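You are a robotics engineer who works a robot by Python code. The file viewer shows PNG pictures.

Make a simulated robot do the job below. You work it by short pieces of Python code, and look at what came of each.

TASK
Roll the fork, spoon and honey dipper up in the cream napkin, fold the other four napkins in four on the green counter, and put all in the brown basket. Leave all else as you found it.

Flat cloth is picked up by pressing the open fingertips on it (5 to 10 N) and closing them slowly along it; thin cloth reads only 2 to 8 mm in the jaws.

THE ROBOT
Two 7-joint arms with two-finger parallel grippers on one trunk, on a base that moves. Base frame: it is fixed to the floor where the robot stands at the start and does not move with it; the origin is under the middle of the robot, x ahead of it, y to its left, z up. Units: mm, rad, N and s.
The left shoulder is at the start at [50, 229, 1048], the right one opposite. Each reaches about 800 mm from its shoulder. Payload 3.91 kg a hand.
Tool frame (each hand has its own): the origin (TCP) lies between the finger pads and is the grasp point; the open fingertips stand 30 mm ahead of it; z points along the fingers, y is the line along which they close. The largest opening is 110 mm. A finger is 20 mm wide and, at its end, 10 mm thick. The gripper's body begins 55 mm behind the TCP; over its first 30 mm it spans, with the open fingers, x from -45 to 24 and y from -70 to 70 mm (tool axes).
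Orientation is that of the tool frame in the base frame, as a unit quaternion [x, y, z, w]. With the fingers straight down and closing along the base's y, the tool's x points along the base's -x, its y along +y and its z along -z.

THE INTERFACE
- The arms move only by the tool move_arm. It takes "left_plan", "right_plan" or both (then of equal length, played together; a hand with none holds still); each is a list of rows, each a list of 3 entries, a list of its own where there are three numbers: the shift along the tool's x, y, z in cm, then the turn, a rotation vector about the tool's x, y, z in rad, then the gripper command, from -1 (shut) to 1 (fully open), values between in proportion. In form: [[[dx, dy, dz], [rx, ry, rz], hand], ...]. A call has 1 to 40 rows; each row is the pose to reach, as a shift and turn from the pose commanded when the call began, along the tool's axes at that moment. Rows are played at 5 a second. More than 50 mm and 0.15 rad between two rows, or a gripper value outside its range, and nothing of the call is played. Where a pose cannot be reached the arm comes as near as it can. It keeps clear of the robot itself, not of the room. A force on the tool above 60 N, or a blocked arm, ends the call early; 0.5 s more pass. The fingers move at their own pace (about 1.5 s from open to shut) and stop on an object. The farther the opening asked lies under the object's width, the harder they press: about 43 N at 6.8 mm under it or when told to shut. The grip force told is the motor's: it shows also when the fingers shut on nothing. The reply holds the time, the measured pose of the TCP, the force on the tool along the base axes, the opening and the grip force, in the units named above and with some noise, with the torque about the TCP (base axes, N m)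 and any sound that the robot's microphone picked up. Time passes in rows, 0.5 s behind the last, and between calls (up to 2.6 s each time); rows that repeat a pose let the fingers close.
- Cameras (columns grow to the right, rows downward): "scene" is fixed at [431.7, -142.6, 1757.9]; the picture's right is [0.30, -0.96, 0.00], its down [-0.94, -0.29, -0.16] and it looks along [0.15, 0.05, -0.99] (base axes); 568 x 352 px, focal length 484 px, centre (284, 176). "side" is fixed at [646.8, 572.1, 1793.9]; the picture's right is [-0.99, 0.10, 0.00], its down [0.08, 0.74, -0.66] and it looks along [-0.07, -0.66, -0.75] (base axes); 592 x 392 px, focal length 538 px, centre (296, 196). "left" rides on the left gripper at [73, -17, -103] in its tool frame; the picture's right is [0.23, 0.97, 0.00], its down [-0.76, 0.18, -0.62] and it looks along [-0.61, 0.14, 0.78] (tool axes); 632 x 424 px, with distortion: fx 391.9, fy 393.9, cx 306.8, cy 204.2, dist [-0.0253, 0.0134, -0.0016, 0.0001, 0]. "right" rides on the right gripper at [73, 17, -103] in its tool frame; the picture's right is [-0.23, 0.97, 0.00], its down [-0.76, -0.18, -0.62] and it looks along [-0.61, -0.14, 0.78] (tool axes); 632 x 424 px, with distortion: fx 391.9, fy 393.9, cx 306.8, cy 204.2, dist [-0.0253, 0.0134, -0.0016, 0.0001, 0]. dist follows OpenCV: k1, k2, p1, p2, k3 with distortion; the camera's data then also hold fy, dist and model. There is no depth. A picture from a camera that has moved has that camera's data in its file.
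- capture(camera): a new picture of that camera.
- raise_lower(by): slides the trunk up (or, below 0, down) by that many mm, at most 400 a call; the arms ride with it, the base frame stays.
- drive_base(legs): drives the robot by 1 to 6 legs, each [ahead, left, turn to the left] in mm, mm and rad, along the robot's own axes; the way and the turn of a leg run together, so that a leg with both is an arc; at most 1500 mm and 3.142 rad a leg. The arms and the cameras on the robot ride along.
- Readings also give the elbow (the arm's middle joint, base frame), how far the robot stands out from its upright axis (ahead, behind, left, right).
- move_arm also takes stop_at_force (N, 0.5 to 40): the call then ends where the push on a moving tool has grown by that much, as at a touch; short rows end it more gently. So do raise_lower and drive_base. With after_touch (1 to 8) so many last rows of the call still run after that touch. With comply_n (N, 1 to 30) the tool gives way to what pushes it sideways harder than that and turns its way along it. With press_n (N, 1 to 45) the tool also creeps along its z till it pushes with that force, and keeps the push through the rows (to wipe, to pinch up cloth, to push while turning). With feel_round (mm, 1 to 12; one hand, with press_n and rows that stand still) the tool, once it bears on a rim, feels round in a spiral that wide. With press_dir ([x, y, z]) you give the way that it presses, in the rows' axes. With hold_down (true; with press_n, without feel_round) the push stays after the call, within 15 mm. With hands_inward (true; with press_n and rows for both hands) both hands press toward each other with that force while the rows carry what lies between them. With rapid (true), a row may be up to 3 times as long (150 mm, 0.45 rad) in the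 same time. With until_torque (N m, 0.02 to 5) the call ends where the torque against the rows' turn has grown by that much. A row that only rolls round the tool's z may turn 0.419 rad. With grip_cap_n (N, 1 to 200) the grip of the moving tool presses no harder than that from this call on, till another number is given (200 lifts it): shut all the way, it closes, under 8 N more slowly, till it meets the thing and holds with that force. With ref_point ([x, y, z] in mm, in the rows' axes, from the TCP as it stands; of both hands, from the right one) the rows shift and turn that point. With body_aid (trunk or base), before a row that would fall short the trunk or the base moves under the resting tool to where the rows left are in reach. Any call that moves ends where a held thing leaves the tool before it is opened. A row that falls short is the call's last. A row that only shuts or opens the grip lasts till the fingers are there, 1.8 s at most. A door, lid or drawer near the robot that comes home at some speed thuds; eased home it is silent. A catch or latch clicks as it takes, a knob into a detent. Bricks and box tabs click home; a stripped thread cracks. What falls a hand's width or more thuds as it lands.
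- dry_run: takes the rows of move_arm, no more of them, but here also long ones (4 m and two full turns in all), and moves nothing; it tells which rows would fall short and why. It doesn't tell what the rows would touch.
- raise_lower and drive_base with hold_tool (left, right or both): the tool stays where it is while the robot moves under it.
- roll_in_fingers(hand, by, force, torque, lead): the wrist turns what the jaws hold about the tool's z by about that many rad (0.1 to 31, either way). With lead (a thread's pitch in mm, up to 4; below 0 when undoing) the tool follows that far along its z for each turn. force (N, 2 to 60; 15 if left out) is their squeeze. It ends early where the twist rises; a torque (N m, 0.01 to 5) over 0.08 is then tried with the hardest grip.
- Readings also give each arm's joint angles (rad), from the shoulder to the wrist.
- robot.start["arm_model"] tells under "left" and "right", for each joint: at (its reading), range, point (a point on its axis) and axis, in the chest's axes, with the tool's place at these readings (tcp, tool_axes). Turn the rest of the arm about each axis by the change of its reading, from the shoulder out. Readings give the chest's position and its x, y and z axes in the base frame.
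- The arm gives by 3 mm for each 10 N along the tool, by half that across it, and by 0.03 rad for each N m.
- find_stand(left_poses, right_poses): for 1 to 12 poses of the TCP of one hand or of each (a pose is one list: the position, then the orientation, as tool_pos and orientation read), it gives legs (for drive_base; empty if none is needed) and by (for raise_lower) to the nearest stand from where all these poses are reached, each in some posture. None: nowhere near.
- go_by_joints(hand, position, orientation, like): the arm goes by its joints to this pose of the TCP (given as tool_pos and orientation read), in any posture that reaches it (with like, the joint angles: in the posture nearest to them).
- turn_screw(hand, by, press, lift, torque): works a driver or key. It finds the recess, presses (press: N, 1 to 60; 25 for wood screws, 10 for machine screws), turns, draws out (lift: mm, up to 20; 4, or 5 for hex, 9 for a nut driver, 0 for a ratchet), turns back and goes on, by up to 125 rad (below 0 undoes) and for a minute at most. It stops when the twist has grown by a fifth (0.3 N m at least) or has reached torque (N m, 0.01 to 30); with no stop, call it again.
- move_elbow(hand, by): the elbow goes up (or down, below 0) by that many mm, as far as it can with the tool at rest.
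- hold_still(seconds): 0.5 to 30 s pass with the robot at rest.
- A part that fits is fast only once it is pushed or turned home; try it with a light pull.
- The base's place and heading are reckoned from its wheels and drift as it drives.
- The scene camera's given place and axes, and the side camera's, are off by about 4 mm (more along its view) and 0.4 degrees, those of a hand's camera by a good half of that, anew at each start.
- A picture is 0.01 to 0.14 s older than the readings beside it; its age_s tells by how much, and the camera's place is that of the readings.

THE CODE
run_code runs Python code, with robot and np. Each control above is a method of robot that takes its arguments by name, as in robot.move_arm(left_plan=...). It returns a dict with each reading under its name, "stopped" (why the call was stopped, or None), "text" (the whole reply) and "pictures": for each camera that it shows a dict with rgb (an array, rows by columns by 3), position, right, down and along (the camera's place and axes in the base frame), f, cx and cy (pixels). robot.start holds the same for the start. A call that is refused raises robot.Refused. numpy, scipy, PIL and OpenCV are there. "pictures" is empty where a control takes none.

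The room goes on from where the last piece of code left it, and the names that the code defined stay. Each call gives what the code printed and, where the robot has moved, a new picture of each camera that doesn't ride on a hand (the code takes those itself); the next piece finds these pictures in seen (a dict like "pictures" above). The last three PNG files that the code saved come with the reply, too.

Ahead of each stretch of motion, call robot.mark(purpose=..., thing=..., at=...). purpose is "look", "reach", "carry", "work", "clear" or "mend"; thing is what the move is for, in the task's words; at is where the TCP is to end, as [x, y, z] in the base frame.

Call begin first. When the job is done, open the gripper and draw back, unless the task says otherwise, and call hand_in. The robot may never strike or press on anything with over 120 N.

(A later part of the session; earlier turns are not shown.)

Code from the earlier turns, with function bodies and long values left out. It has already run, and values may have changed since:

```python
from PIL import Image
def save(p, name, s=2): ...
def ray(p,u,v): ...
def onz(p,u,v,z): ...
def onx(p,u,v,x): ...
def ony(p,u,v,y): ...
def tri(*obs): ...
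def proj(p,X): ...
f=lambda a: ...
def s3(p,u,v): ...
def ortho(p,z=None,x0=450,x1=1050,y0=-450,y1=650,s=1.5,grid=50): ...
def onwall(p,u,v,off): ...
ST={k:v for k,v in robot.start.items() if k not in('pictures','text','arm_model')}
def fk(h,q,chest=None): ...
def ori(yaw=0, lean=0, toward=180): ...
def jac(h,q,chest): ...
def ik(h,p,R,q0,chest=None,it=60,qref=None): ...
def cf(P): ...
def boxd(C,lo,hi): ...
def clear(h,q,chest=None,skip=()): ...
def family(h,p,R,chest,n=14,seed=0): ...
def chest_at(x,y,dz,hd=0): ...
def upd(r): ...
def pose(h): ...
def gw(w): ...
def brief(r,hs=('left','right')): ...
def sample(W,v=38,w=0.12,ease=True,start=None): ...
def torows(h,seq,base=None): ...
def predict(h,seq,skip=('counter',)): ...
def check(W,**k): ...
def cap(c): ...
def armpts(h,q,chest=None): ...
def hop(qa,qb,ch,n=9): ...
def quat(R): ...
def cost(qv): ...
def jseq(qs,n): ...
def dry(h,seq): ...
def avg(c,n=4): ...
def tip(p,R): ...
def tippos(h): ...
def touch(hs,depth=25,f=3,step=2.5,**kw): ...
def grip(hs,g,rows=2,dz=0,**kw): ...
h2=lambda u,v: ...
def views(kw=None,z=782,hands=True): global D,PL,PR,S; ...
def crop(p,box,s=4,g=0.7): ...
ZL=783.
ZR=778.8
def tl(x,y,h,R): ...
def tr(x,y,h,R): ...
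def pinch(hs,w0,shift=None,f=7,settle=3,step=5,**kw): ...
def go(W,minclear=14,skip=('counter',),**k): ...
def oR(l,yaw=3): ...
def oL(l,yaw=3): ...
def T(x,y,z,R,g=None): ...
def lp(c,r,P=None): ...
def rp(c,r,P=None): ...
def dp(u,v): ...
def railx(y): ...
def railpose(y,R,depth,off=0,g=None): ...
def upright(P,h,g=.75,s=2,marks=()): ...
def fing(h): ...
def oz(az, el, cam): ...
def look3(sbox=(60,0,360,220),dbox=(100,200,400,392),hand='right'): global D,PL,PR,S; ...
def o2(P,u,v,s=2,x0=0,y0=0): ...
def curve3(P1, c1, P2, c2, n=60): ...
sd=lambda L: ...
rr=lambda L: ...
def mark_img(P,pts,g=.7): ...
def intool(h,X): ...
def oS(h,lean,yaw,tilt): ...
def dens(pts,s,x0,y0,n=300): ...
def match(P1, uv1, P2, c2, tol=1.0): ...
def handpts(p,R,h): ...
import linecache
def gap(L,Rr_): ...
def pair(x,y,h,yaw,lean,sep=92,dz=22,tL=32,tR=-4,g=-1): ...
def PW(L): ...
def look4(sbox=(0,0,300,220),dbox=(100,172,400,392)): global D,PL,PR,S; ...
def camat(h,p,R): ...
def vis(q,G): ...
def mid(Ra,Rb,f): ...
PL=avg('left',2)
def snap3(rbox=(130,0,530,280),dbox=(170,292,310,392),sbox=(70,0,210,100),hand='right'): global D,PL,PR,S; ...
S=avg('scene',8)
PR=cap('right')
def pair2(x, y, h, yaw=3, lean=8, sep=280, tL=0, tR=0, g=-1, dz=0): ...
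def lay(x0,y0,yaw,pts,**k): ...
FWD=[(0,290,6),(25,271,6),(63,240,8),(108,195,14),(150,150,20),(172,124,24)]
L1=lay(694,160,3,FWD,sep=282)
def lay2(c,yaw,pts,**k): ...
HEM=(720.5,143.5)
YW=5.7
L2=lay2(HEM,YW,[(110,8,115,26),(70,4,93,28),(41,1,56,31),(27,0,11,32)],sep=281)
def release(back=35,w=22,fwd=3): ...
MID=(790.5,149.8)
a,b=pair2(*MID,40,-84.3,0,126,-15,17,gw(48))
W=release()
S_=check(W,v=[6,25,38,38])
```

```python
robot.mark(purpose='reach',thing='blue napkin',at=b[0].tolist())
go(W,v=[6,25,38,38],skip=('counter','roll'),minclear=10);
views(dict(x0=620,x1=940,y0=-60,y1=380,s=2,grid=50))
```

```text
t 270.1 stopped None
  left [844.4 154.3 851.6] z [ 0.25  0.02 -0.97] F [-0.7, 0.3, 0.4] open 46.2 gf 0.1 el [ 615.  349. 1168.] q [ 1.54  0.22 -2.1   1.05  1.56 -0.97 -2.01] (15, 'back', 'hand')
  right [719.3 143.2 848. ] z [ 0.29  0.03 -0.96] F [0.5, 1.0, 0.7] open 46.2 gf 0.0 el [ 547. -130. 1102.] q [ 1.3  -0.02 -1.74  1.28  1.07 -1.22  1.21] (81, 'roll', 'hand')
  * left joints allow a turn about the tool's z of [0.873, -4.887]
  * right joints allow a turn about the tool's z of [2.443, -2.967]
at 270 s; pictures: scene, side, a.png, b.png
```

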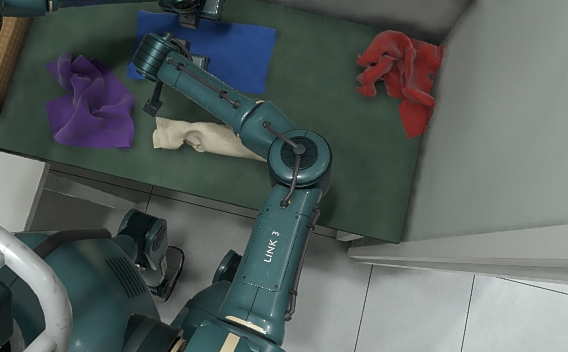

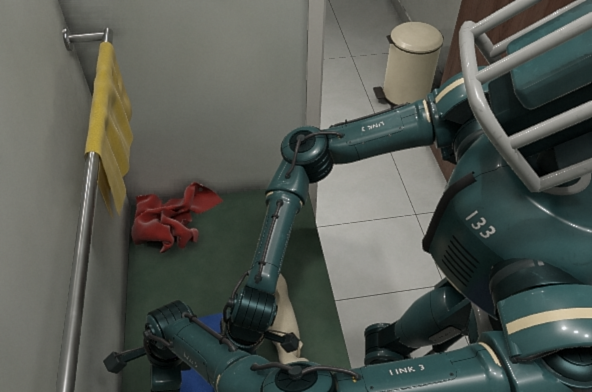

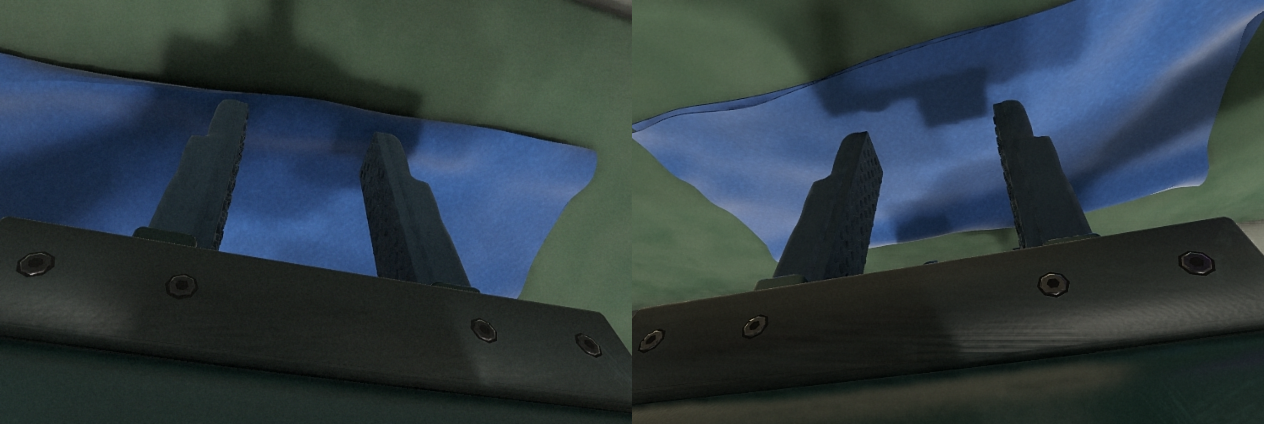

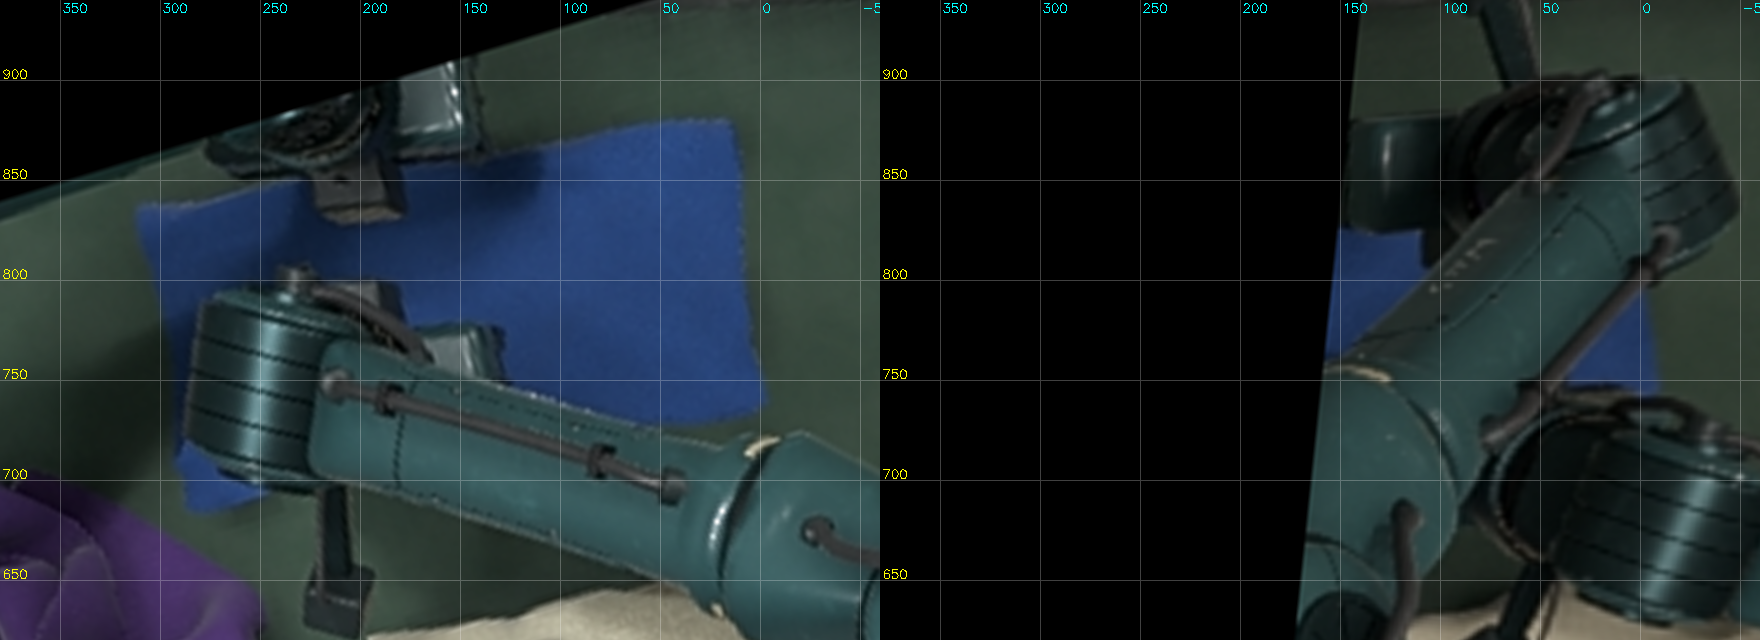

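```python
kw=dict(x0=670,x1=900,y0=-30,y1=330,s=2.5,grid=25)
def gam(a,g=.6): return (255*(a/255.)**g).astype(np.uint8)
Image.fromarray(np.concatenate([gam(ortho(PL,ZL+2,**kw)),gam(ortho(PR,ZR+2,**kw))],0)).save('a.png')
print(tippos('left'),tippos('right'))
```

```text
[851.98749207 155.02481652 822.58440755] [727.93300112 144.13680132 819.2842605 ]
at 270 s; pictures: a.png
```

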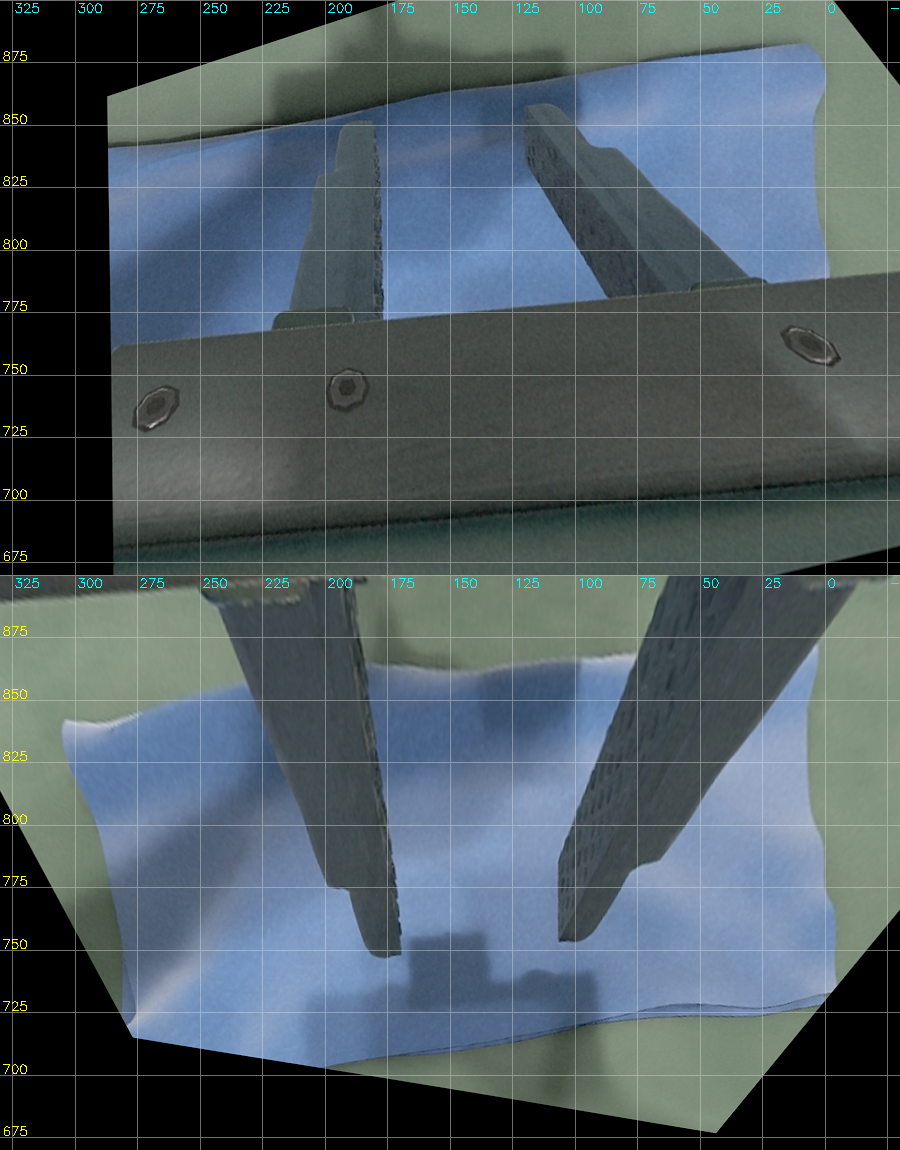

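```python
RLm=oS('left',0,-83,-15);RRm=oS('right',0,-82,16)
robot.mark(purpose='reach',thing='blue napkin',at=tip([725,140,ZR+4],RRm).tolist())
go({'left':[T(851,153,ZL+8,RLm,gw(48))],'right':[T(725,140,ZR+8,RRm,gw(48))]},v=14,skip=('counter','roll'),minclear=10);
robot.mark(purpose='work',thing='blue napkin',at=pose('right')[0].tolist())
pinch(['left','right'],48)
views(dict(x0=620,x1=940,y0=-60,y1=380,s=2,grid=50))
Image.fromarray(np.concatenate([crop(PL,(0,0,632,280),2,.6),crop(PR,(0,0,632,280),2,.6)],0)).save('a.png')
```

```text
t 271.3 stopped None
  left [843.4 151.7 820. ] z [ 0.26  0.03 -0.96] F [-0.5, 0.3, 0.4] open 46.2 gf 0.0 el [ 613.  338. 1146.] q [ 1.47  0.18 -2.1   0.98  1.52 -0.94 -1.98] (16, 'back', 'hand')
  right [717.3 138.  815.5] z [ 0.27  0.04 -0.96] F [0.5, 0.9, 0.9] open 46.2 gf 0.0 el [ 542. -130. 1085.] q [ 1.24 -0.02 -1.77  1.23  1.05 -1.16  1.14] (49, 'roll', 'hand')
  * left joints allow a turn about the tool's z of [0.873, -4.887]
  * right joints allow a turn about the tool's z of [2.443, -2.967]
t 281.3 stopped None
  left [845.5 150.8 818.8] z [ 0.27  0.03 -0.96] F [-1.0, -1.1, 6.0] open 1.6 gf 42.5 el [ 612.  337. 1143.] q [ 1.46  0.18 -2.09  0.97  1.51 -0.93 -1.98] (17, 'back', 'hand')
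  right [720.6 139.6 809.9] z [ 0.28  0.04 -0.96] F [0.8, 0.3, 8.1] open 2.2 gf 9.4 el [ 540. -125. 1081.] q [ 1.23 -0.03 -1.76  1.2   1.03 -1.15  1.13] (44, 'roll', 'hand')
  * left_mean force [-1.19, -0.92, 6.7]
  * right_mean force [0.63, 0.87, 6.87]
  * left joints allow a turn about the tool's z of [0.873, -5.061]
  * right joints allow a turn about the tool's z of [2.443, -2.967]
  tips [array([853.7, 151.7, 789.9]), array([729.1, 140.8, 781.2])]
at 281 s; pictures: scene, side, b.png, a.png
```

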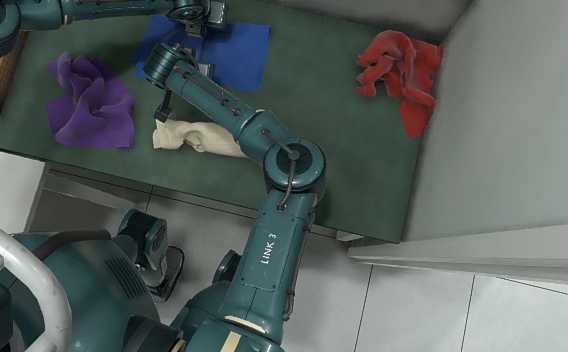

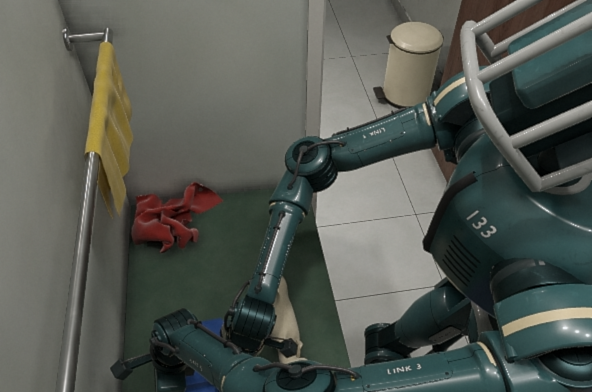

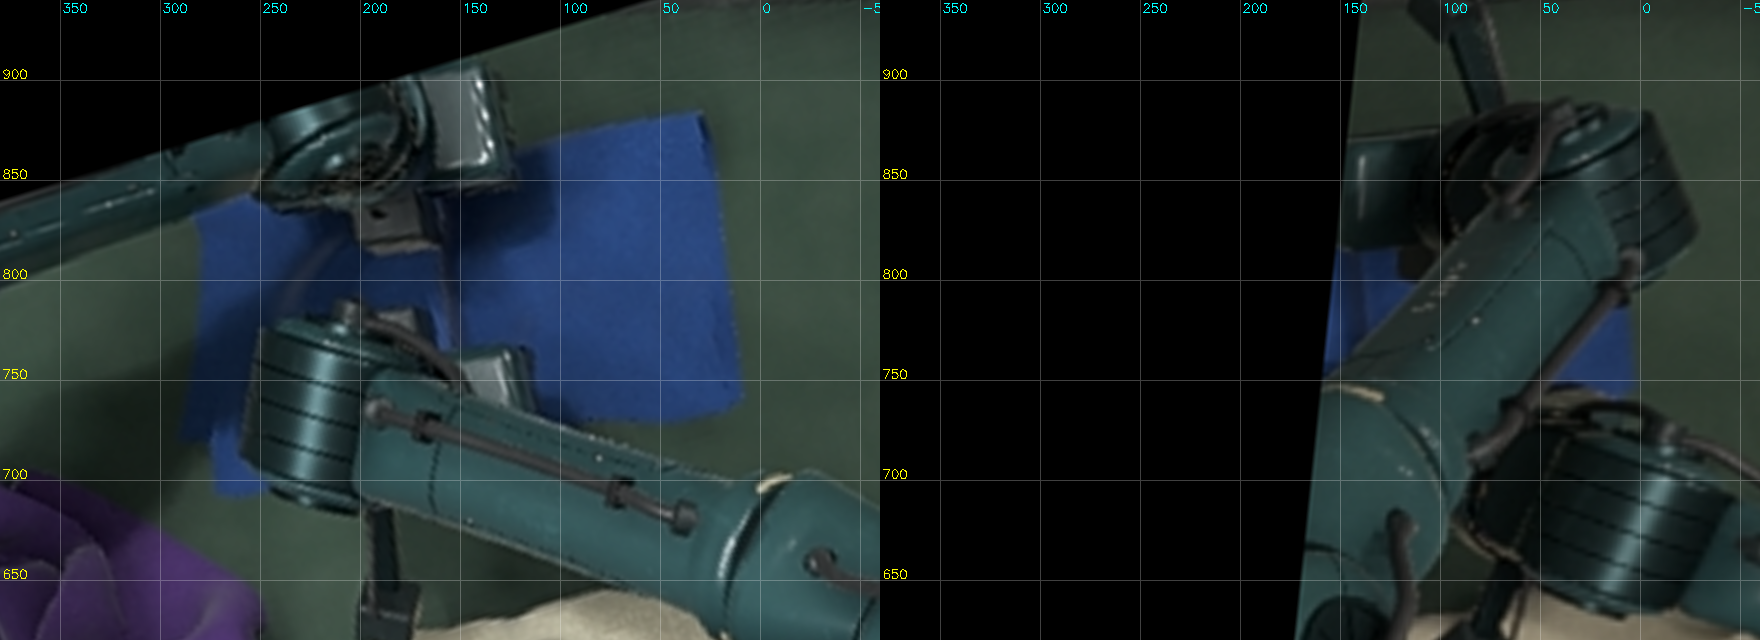

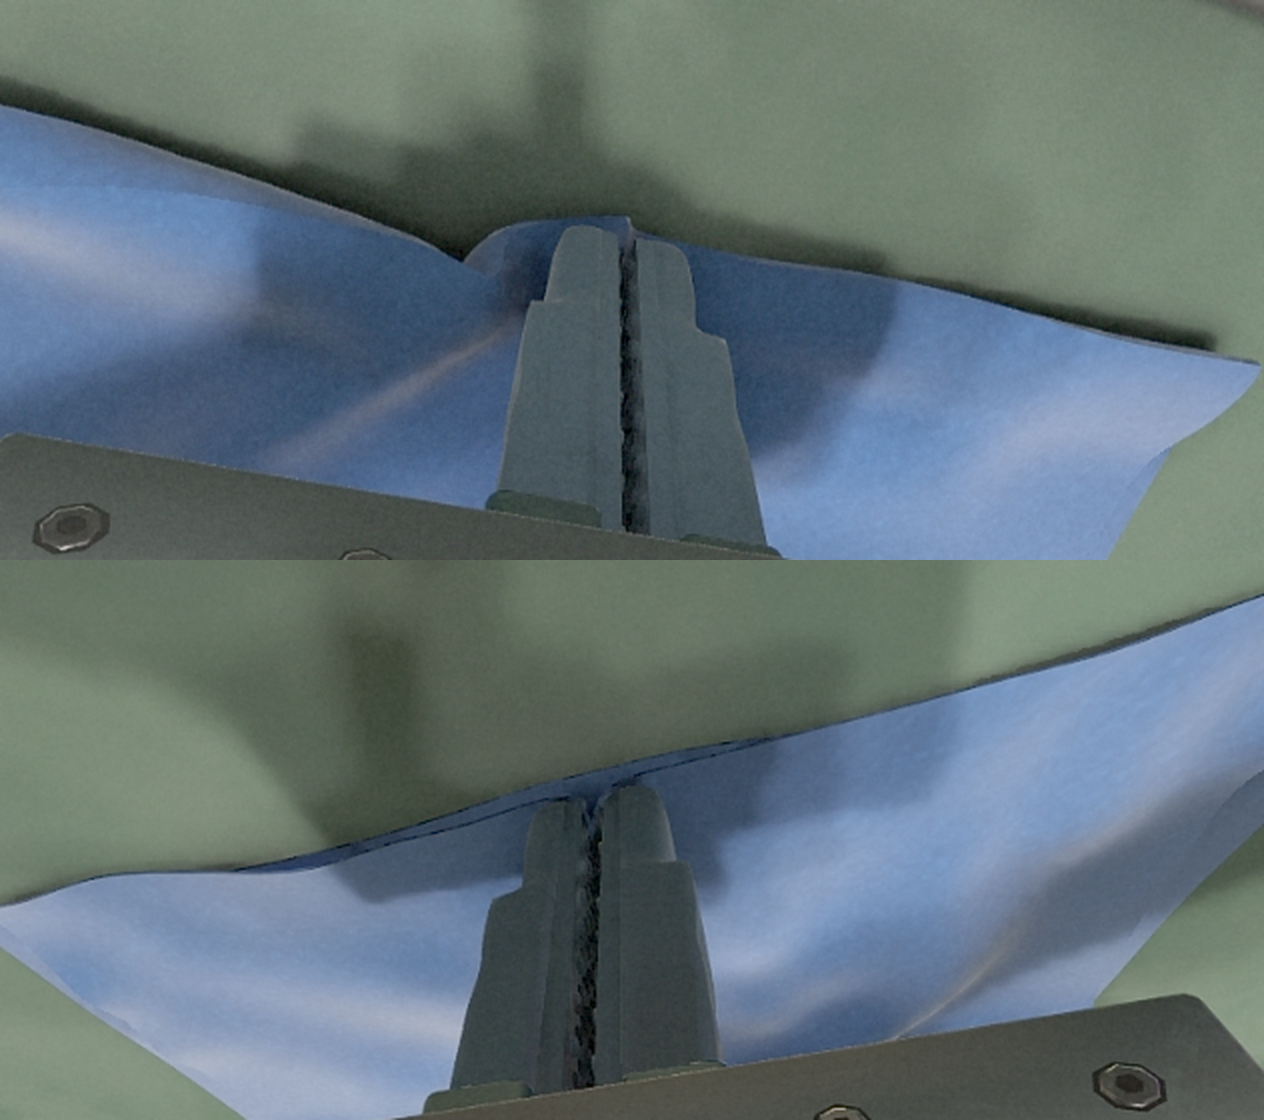

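```python
robot.mark(purpose='mend',thing='blue napkin',at=tip([743,142,ZR+7],RRm).tolist())
go({'right':[T(731,141,ZR+7,RRm,-1),T(743,142.5,ZR+7,RRm,-1)]},v=6,skip=('counter','roll'),minclear=10);
PR=cap('right');kw=dict(x0=690,x1=790,y0=50,y1=230,s=6,grid=10)
Image.fromarray(np.concatenate([gam(ortho(PR,ZR+1,**kw))],0)).save('a.png');Image.fromarray(crop(PR,(0,0,632,280),2,.6)).save('b.png')
```

```text
t 282.6 stopped None
  right [733.6 140.4 810.6] z [ 0.27  0.04 -0.96] F [0.1, 0.7, 0.8] open 2.2 gf 9.4 el [ 540. -116. 1081.] q [ 1.23 -0.06 -1.74  1.11  1.07 -1.15  1.06] (45, 'roll', 'hand')
  * right joints allow a turn about the tool's z of [2.443, -2.793]
at 283 s; pictures: scene, side, a.png, b.png
```

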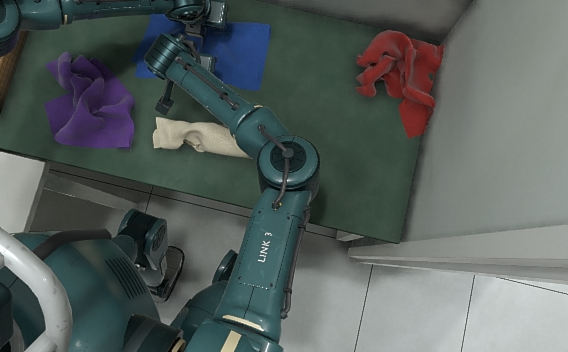

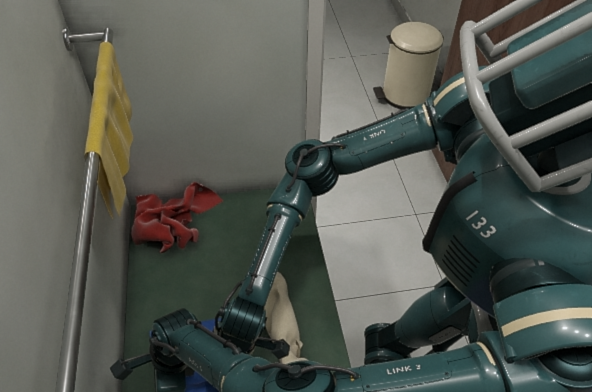

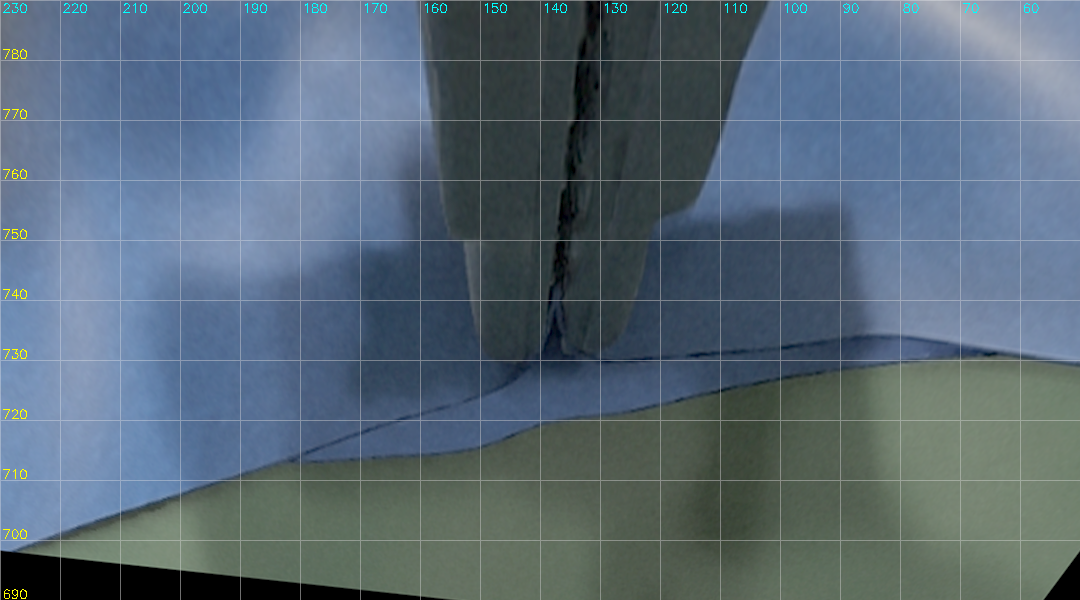

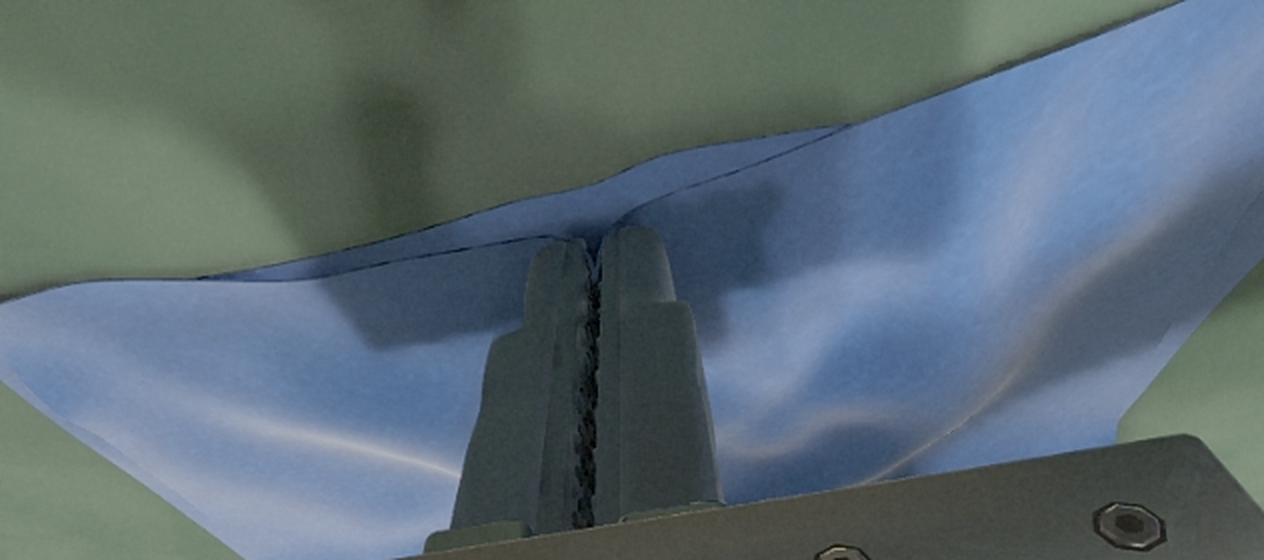

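```python
RRm=oS('right',0,-78,17)
go({'right':[T(740,141,ZR+13,RRm,gw(30)),T(730,139,ZR+11,RRm,gw(48))]},v=6,hold=1,skip=('counter','roll'),minclear=10);
PR=cap('right');a1=gam(ortho(PR,ZR+1,**kw))
Image.fromarray(a1).save('a.png');Image.fromarray(crop(PR,(0,0,632,280),2,.6)).save('b.png');print(tippos('right'))
```

```text
t 283.9 stopped None
  right [721.8 136.9 818.2] z [ 0.28  0.06 -0.96] F [0.3, 0.9, 0.9] open 48.0 gf 0.0 el [ 541. -133. 1084.] q [ 1.24 -0.   -1.75  1.23  1.04 -1.15  1.06] (52, 'roll', 'hand')
  * right joints allow a turn about the tool's z of [2.443, -2.793]
[730.25524815 138.75709631 789.47614281]
at 284 s; pictures: scene, side, a.png, b.png
```

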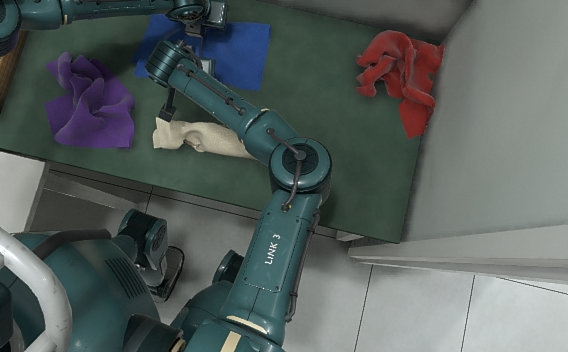

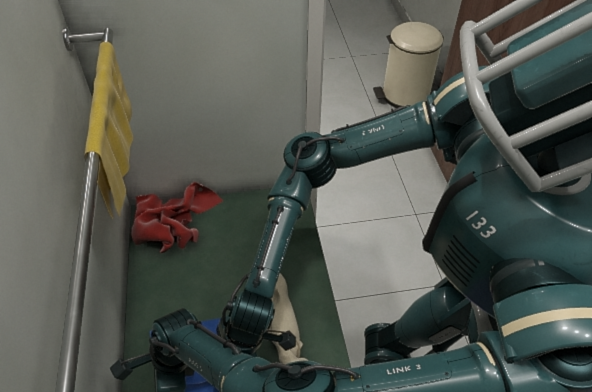

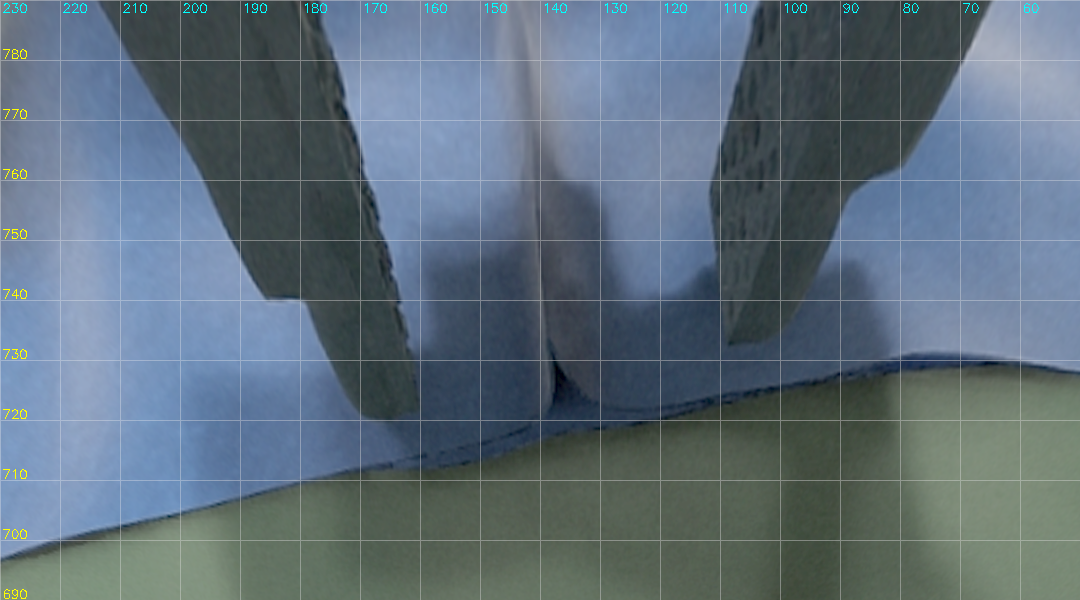

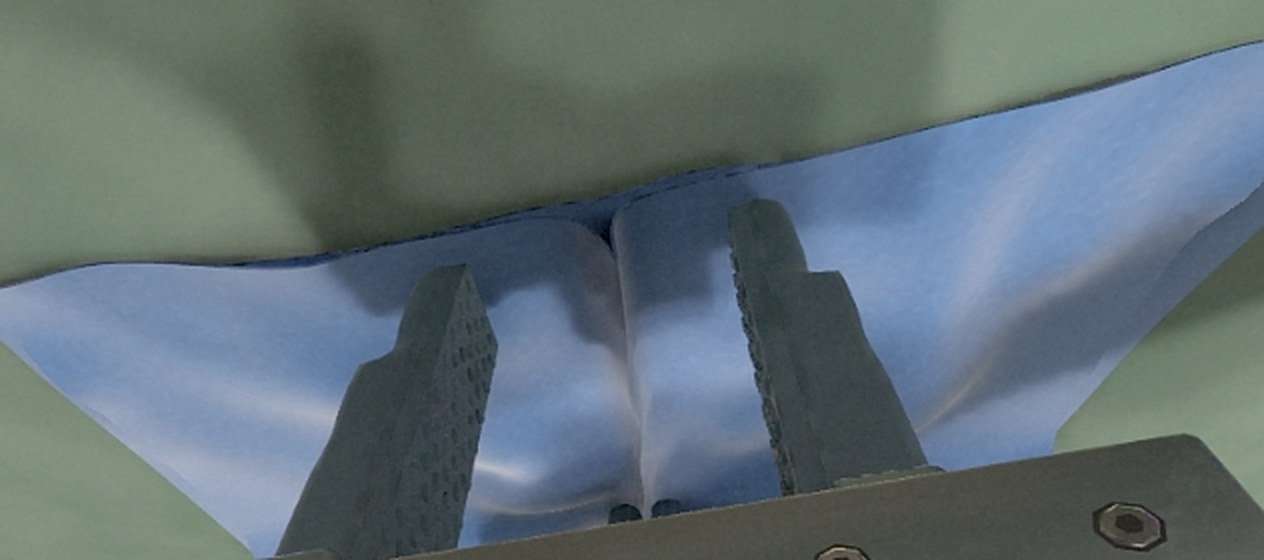

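```python
RLm=oS('left',0,-83,-19)
go({'left':[T(855,152,ZL+12,oS('left',0,-83,-16),-1),T(867,153.5,ZL+13,RLm,-1)]},v=5,skip=('counter','roll'),minclear=8);
PR=cap('right');PL=cap('left');a1=gam(ortho(PR,ZR+1,**kw))
Image.fromarray(a1).save('a.png');Image.fromarray(np.concatenate([crop(PL,(0,0,632,280),2,.6),crop(PR,(0,0,632,280),2,.6)],0)).save('b.png');print(tippos('left'))
```

```text
t 285.5 stopped None
  left [857.6 153.8 819.9] z [ 0.31  0.05 -0.95] F [-0.8, 0.1, 0.5] open 1.6 gf 43.1 el [ 612.  334. 1142.] q [ 1.45  0.17 -2.1   0.94  1.48 -0.92 -1.96] (9, 'back', 'hand')
  * left joints allow a turn about the tool's z of [1.047, -5.061]
[866.829907   155.16120194 791.38761767]
at 285 s; pictures: scene, side, a.png, b.png
```

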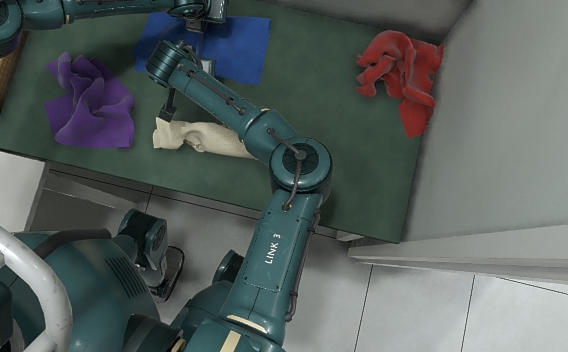

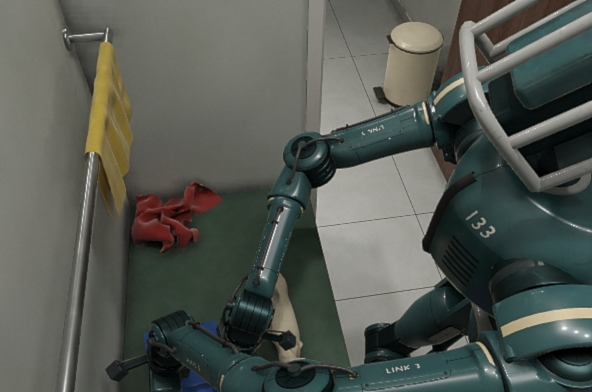

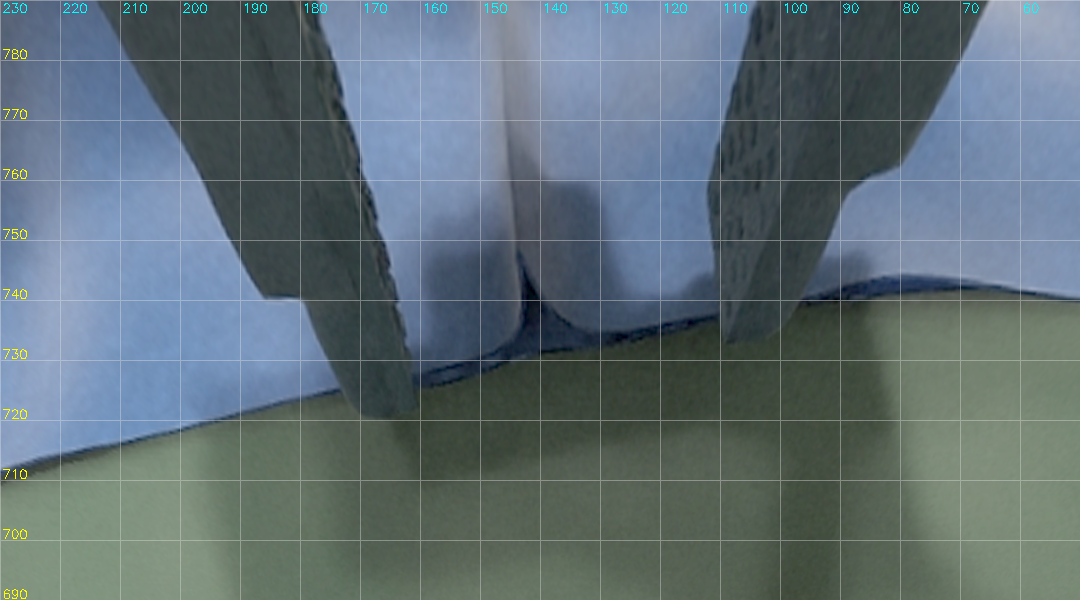

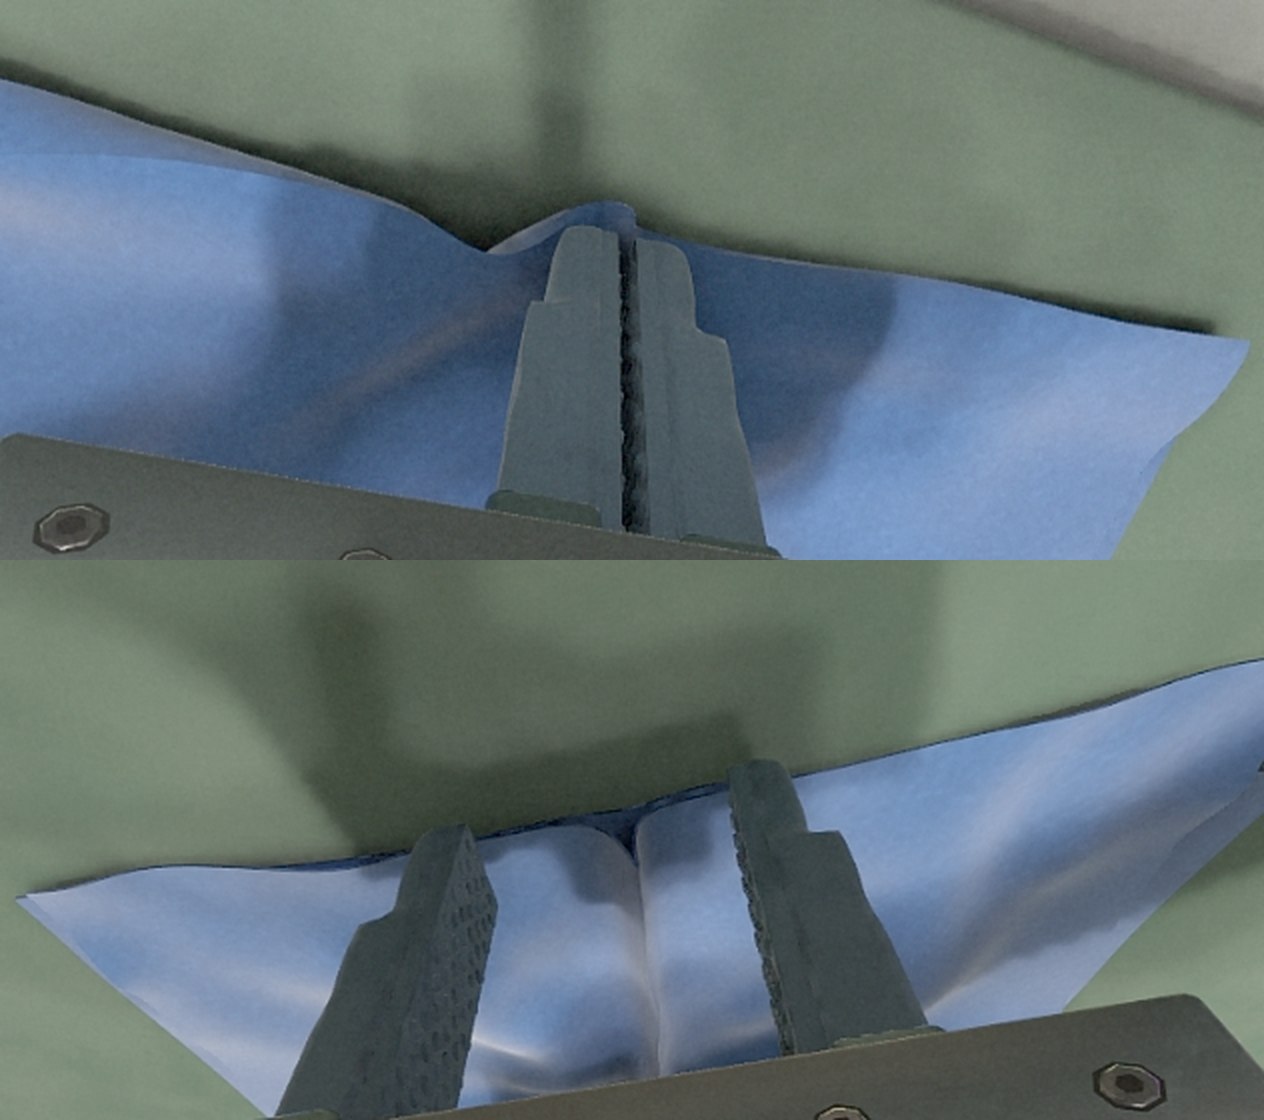

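```python
RLe=oS('left',0,-86,-15);RRe=oS('right',0,-86,16)
robot.mark(purpose='mend',thing='blue napkin',at=tip([735,255,ZR+35],RRe).tolist())
W={'left':[T(866,155,ZL+14,RLm,gw(30)),T(862,160,ZL+48,RLm,gw(44)),T(842,255,ZL+38,RLe,gw(48))],
   'right':[T(730,139,ZR+25,RRm,gw(48)),T(730,145,ZR+48,RRm,gw(48)),T(722,248,ZR+38,RRe,gw(48))]}
go(W,v=[8,20,35],skip=('counter','roll'),minclear=8);
PR=avg('right',2);PL=avg('left',2);kw=dict(x0=680,x1=890,y0=120,y1=340,s=4,grid=25)
Image.fromarray(np.concatenate([gam(ortho(PL,ZL+2,**kw)),gam(ortho(PR,ZR+2,**kw))],1)).save('a.png')
```

```text
t 287.8 stopped None
  left [834.2 254.7 850.3] z [ 0.27  0.02 -0.96] F [-0.6, 0.1, 0.4] open 47.1 gf 0.0 el [ 599.  436. 1182.] q [ 1.58  0.5  -2.14  1.3   1.47 -0.9  -2.05] (22, 'back', 'hand')
  right [713.5 248.1 846. ] z [ 0.27  0.02 -0.96] F [0.3, 0.7, 0.8] open 48.0 gf 0.1 el [ 527.  -16. 1096.] q [ 1.24 -0.39 -1.72  0.85  1.09 -1.24  1.16] (80, 'roll', 'hand')
  * left joints allow a turn about the tool's z of [0.873, -5.061]
  * right joints allow a turn about the tool's z of [1.92, -2.793]
at 288 s; pictures: scene, side, a.png
```

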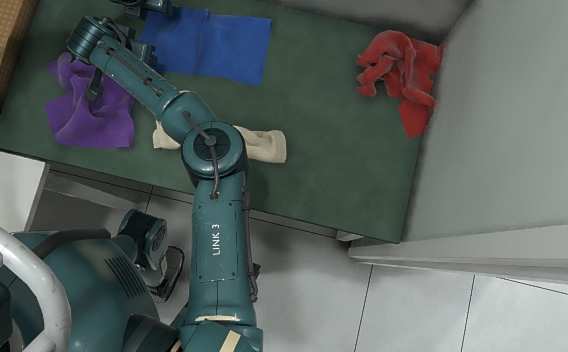

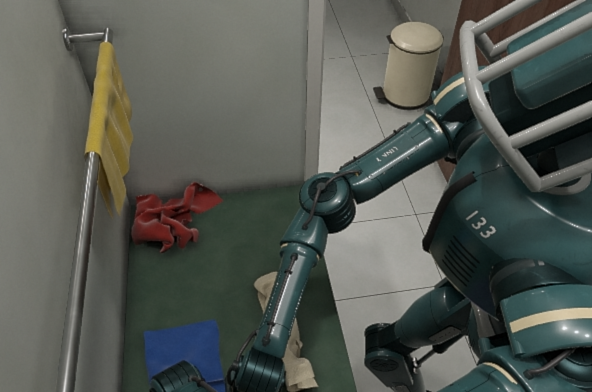

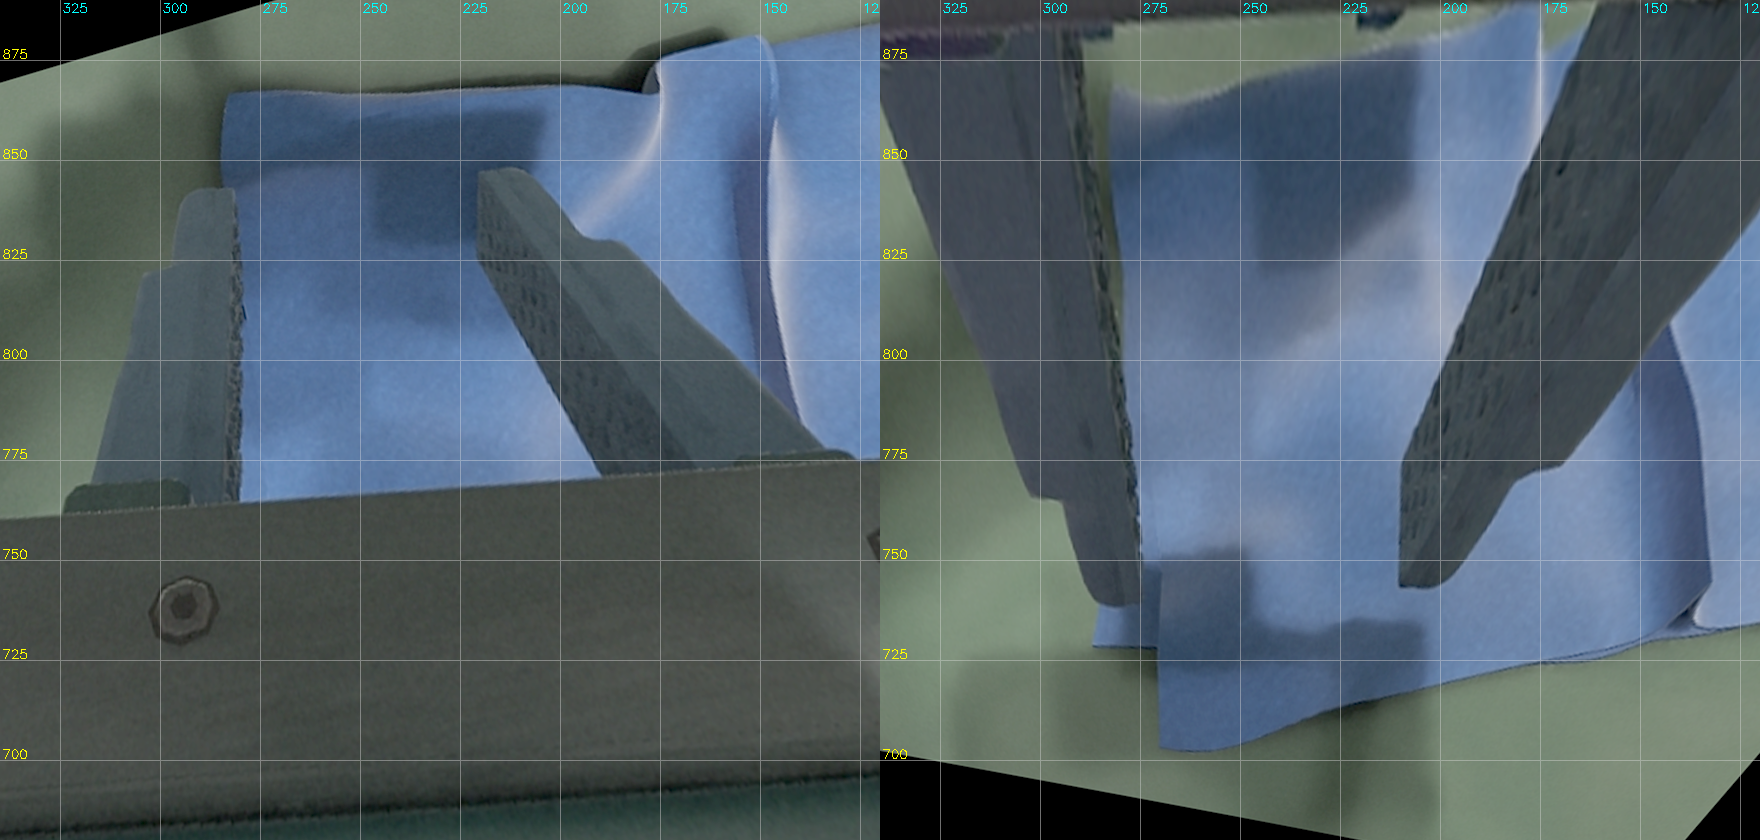

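```python
RLe=oS('left',0,-88,-18);RRe=oS('right',0,-89,20)
W={'left':[T(857,253,ZL+10,RLe,gw(47))],'right':[T(746,256,ZR+9,RRe,gw(47))]}
print(gap(W['left'][0],W['right'][0]))
robot.mark(purpose='reach',thing='blue napkin',at=W['right'][0][0].tolist())
go(W,v=14,skip=('counter','roll'),minclear=8);
robot.mark(purpose='work',thing='blue napkin',at=pose('right')[0].tolist())
pinch(['left','right'],47,shift=[0,-21,0],step=7)
def hands(box=(0,0,632,280),name='a.png'):
    global PL,PR
    PL=cap('left');PR=cap('right');Image.fromarray(np.concatenate([crop(PL,box,2,.6),crop(PR,box,2,.6)],0)).save(name)
hands()
```

```text
19.3
Traceback (most recent call last):
  File "code142", line 6, in <module>
    go(W,v=14,skip=('counter','roll'),minclear=8);
    ~~^^^^^^^^^^^^^^^^^^^^^^^^^^^^^^^^^^^^^^^^^^^
  File "code57", line 8, in go
    return _go(W,**k)
  File "code8", line 59, in go
    if 'fall short' in d['text']: raise RuntimeError(d['text'])
                                  ^^^^^^^^^^^^^^^^^^^^^^^^^^^^^
RuntimeError: right hand would fall short: row 2, 3, 4, 5 (row 2: joint 2 at its end (1 is at the shoulder); short by 4.0 mm and 0.017 rad; no clear posture reaches the last pose from here; it does with the base 100.0 mm ahead and 0.0 to the left; it does with the tool turned by [0.175, -0.175, 0.07] rad about the base axes; with body_aid the robot looks for a place from which the rows are in reach)
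at 288 s; pictures: scene, side
```

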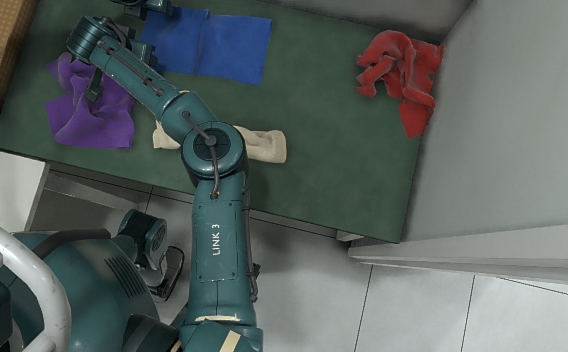

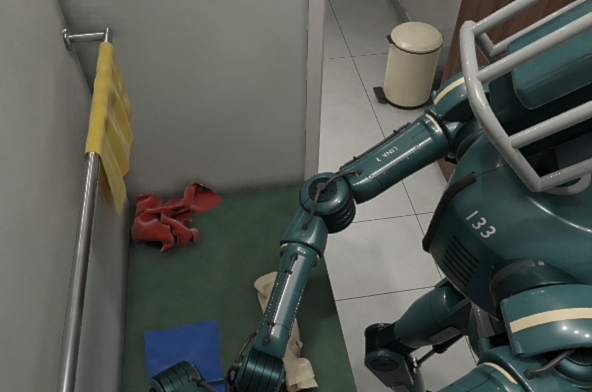

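```python
for t in (24,28,32):
    R=oS('right',0,-89,t);W={'right':[T(746,255,ZR+9,R,gw(47)),T(747,255,ZR+1,R,gw(47))]}
    S_=sample(W,v=14);print(t,predict('right',S_['right']),robot.dry_run(right_plan=torows('right',S_['right']))['text'][:150])
print(ST['stands out'])
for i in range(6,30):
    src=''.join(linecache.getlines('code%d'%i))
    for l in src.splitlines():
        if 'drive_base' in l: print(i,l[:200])
print([onz(S,u,v,z).round() for u,v,z in [(143,235,150),(237,265,150),(50,162,783),(50,185,600)]])
```

```text
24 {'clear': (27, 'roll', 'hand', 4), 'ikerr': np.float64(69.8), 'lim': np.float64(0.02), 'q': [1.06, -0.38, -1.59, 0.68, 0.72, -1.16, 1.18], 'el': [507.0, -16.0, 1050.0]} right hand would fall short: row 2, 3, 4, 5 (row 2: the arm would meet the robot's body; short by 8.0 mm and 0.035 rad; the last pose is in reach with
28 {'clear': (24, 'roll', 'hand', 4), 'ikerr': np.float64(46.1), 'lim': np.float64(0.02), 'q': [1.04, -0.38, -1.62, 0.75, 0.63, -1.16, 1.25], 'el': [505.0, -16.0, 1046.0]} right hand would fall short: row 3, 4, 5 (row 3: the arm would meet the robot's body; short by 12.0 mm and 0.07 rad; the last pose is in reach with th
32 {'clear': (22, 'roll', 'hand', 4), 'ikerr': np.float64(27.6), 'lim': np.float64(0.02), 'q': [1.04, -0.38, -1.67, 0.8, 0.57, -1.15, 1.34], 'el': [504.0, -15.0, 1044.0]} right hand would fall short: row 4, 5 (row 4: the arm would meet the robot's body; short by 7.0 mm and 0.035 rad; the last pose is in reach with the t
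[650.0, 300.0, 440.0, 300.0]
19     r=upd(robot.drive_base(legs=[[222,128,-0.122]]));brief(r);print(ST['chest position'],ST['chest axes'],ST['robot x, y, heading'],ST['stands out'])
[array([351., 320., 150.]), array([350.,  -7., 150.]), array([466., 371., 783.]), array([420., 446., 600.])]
at 288 s; pictures: scene, side
```

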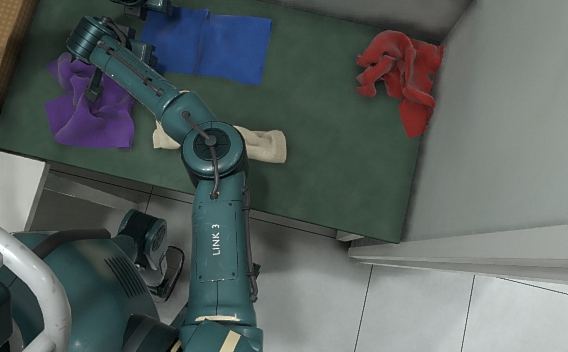

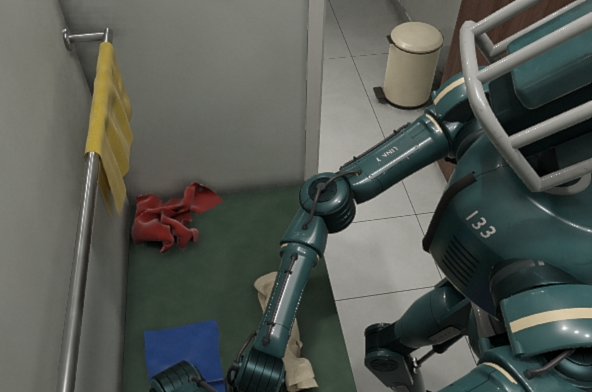

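```python
robot.mark(purpose='reach',thing='blue napkin',at=tip([746,256,ZR+9],RRe).tolist())
r=upd(robot.drive_base(legs=[[5,-10,0.16]],hold_tool='both',stop_at_force=8));brief(r,['left','right']);print(ST['robot x, y, heading'],ST['chest position'],ST['stands out'])
PR=avg('right',2);PL=avg('left',2)
Image.fromarray(np.concatenate([gam(ortho(PL,ZL+2,**kw)),gam(ortho(PR,ZR+2,**kw))],1)).save('a.png')
```

```text
t 289.9 stopped None
  left [833.5 252.4 850. ] z [ 0.27  0.02 -0.96] F [-0.7, 0.1, 0.3] open 47.1 gf 0.1 el [ 573.  416. 1167.] q [ 1.53  0.29 -2.08  1.11  1.54 -0.92 -2.2 ] (23, 'back', 'hand')
  right [713.9 245.9 845.8] z [ 0.28  0.02 -0.96] F [0.1, 0.9, 0.8] open 48.0 gf 0.1 el [ 573.  -38. 1093.] q [ 1.26 -0.18 -1.7   1.07  1.05 -1.29  1.32] (80, 'roll', 'hand')
[230.8, 105.9, 0.036] [231.3, 104.5, 1188.1] [670.0, 300.0, 380.0, 300.0]
at 290 s; pictures: scene, side, a.png
```

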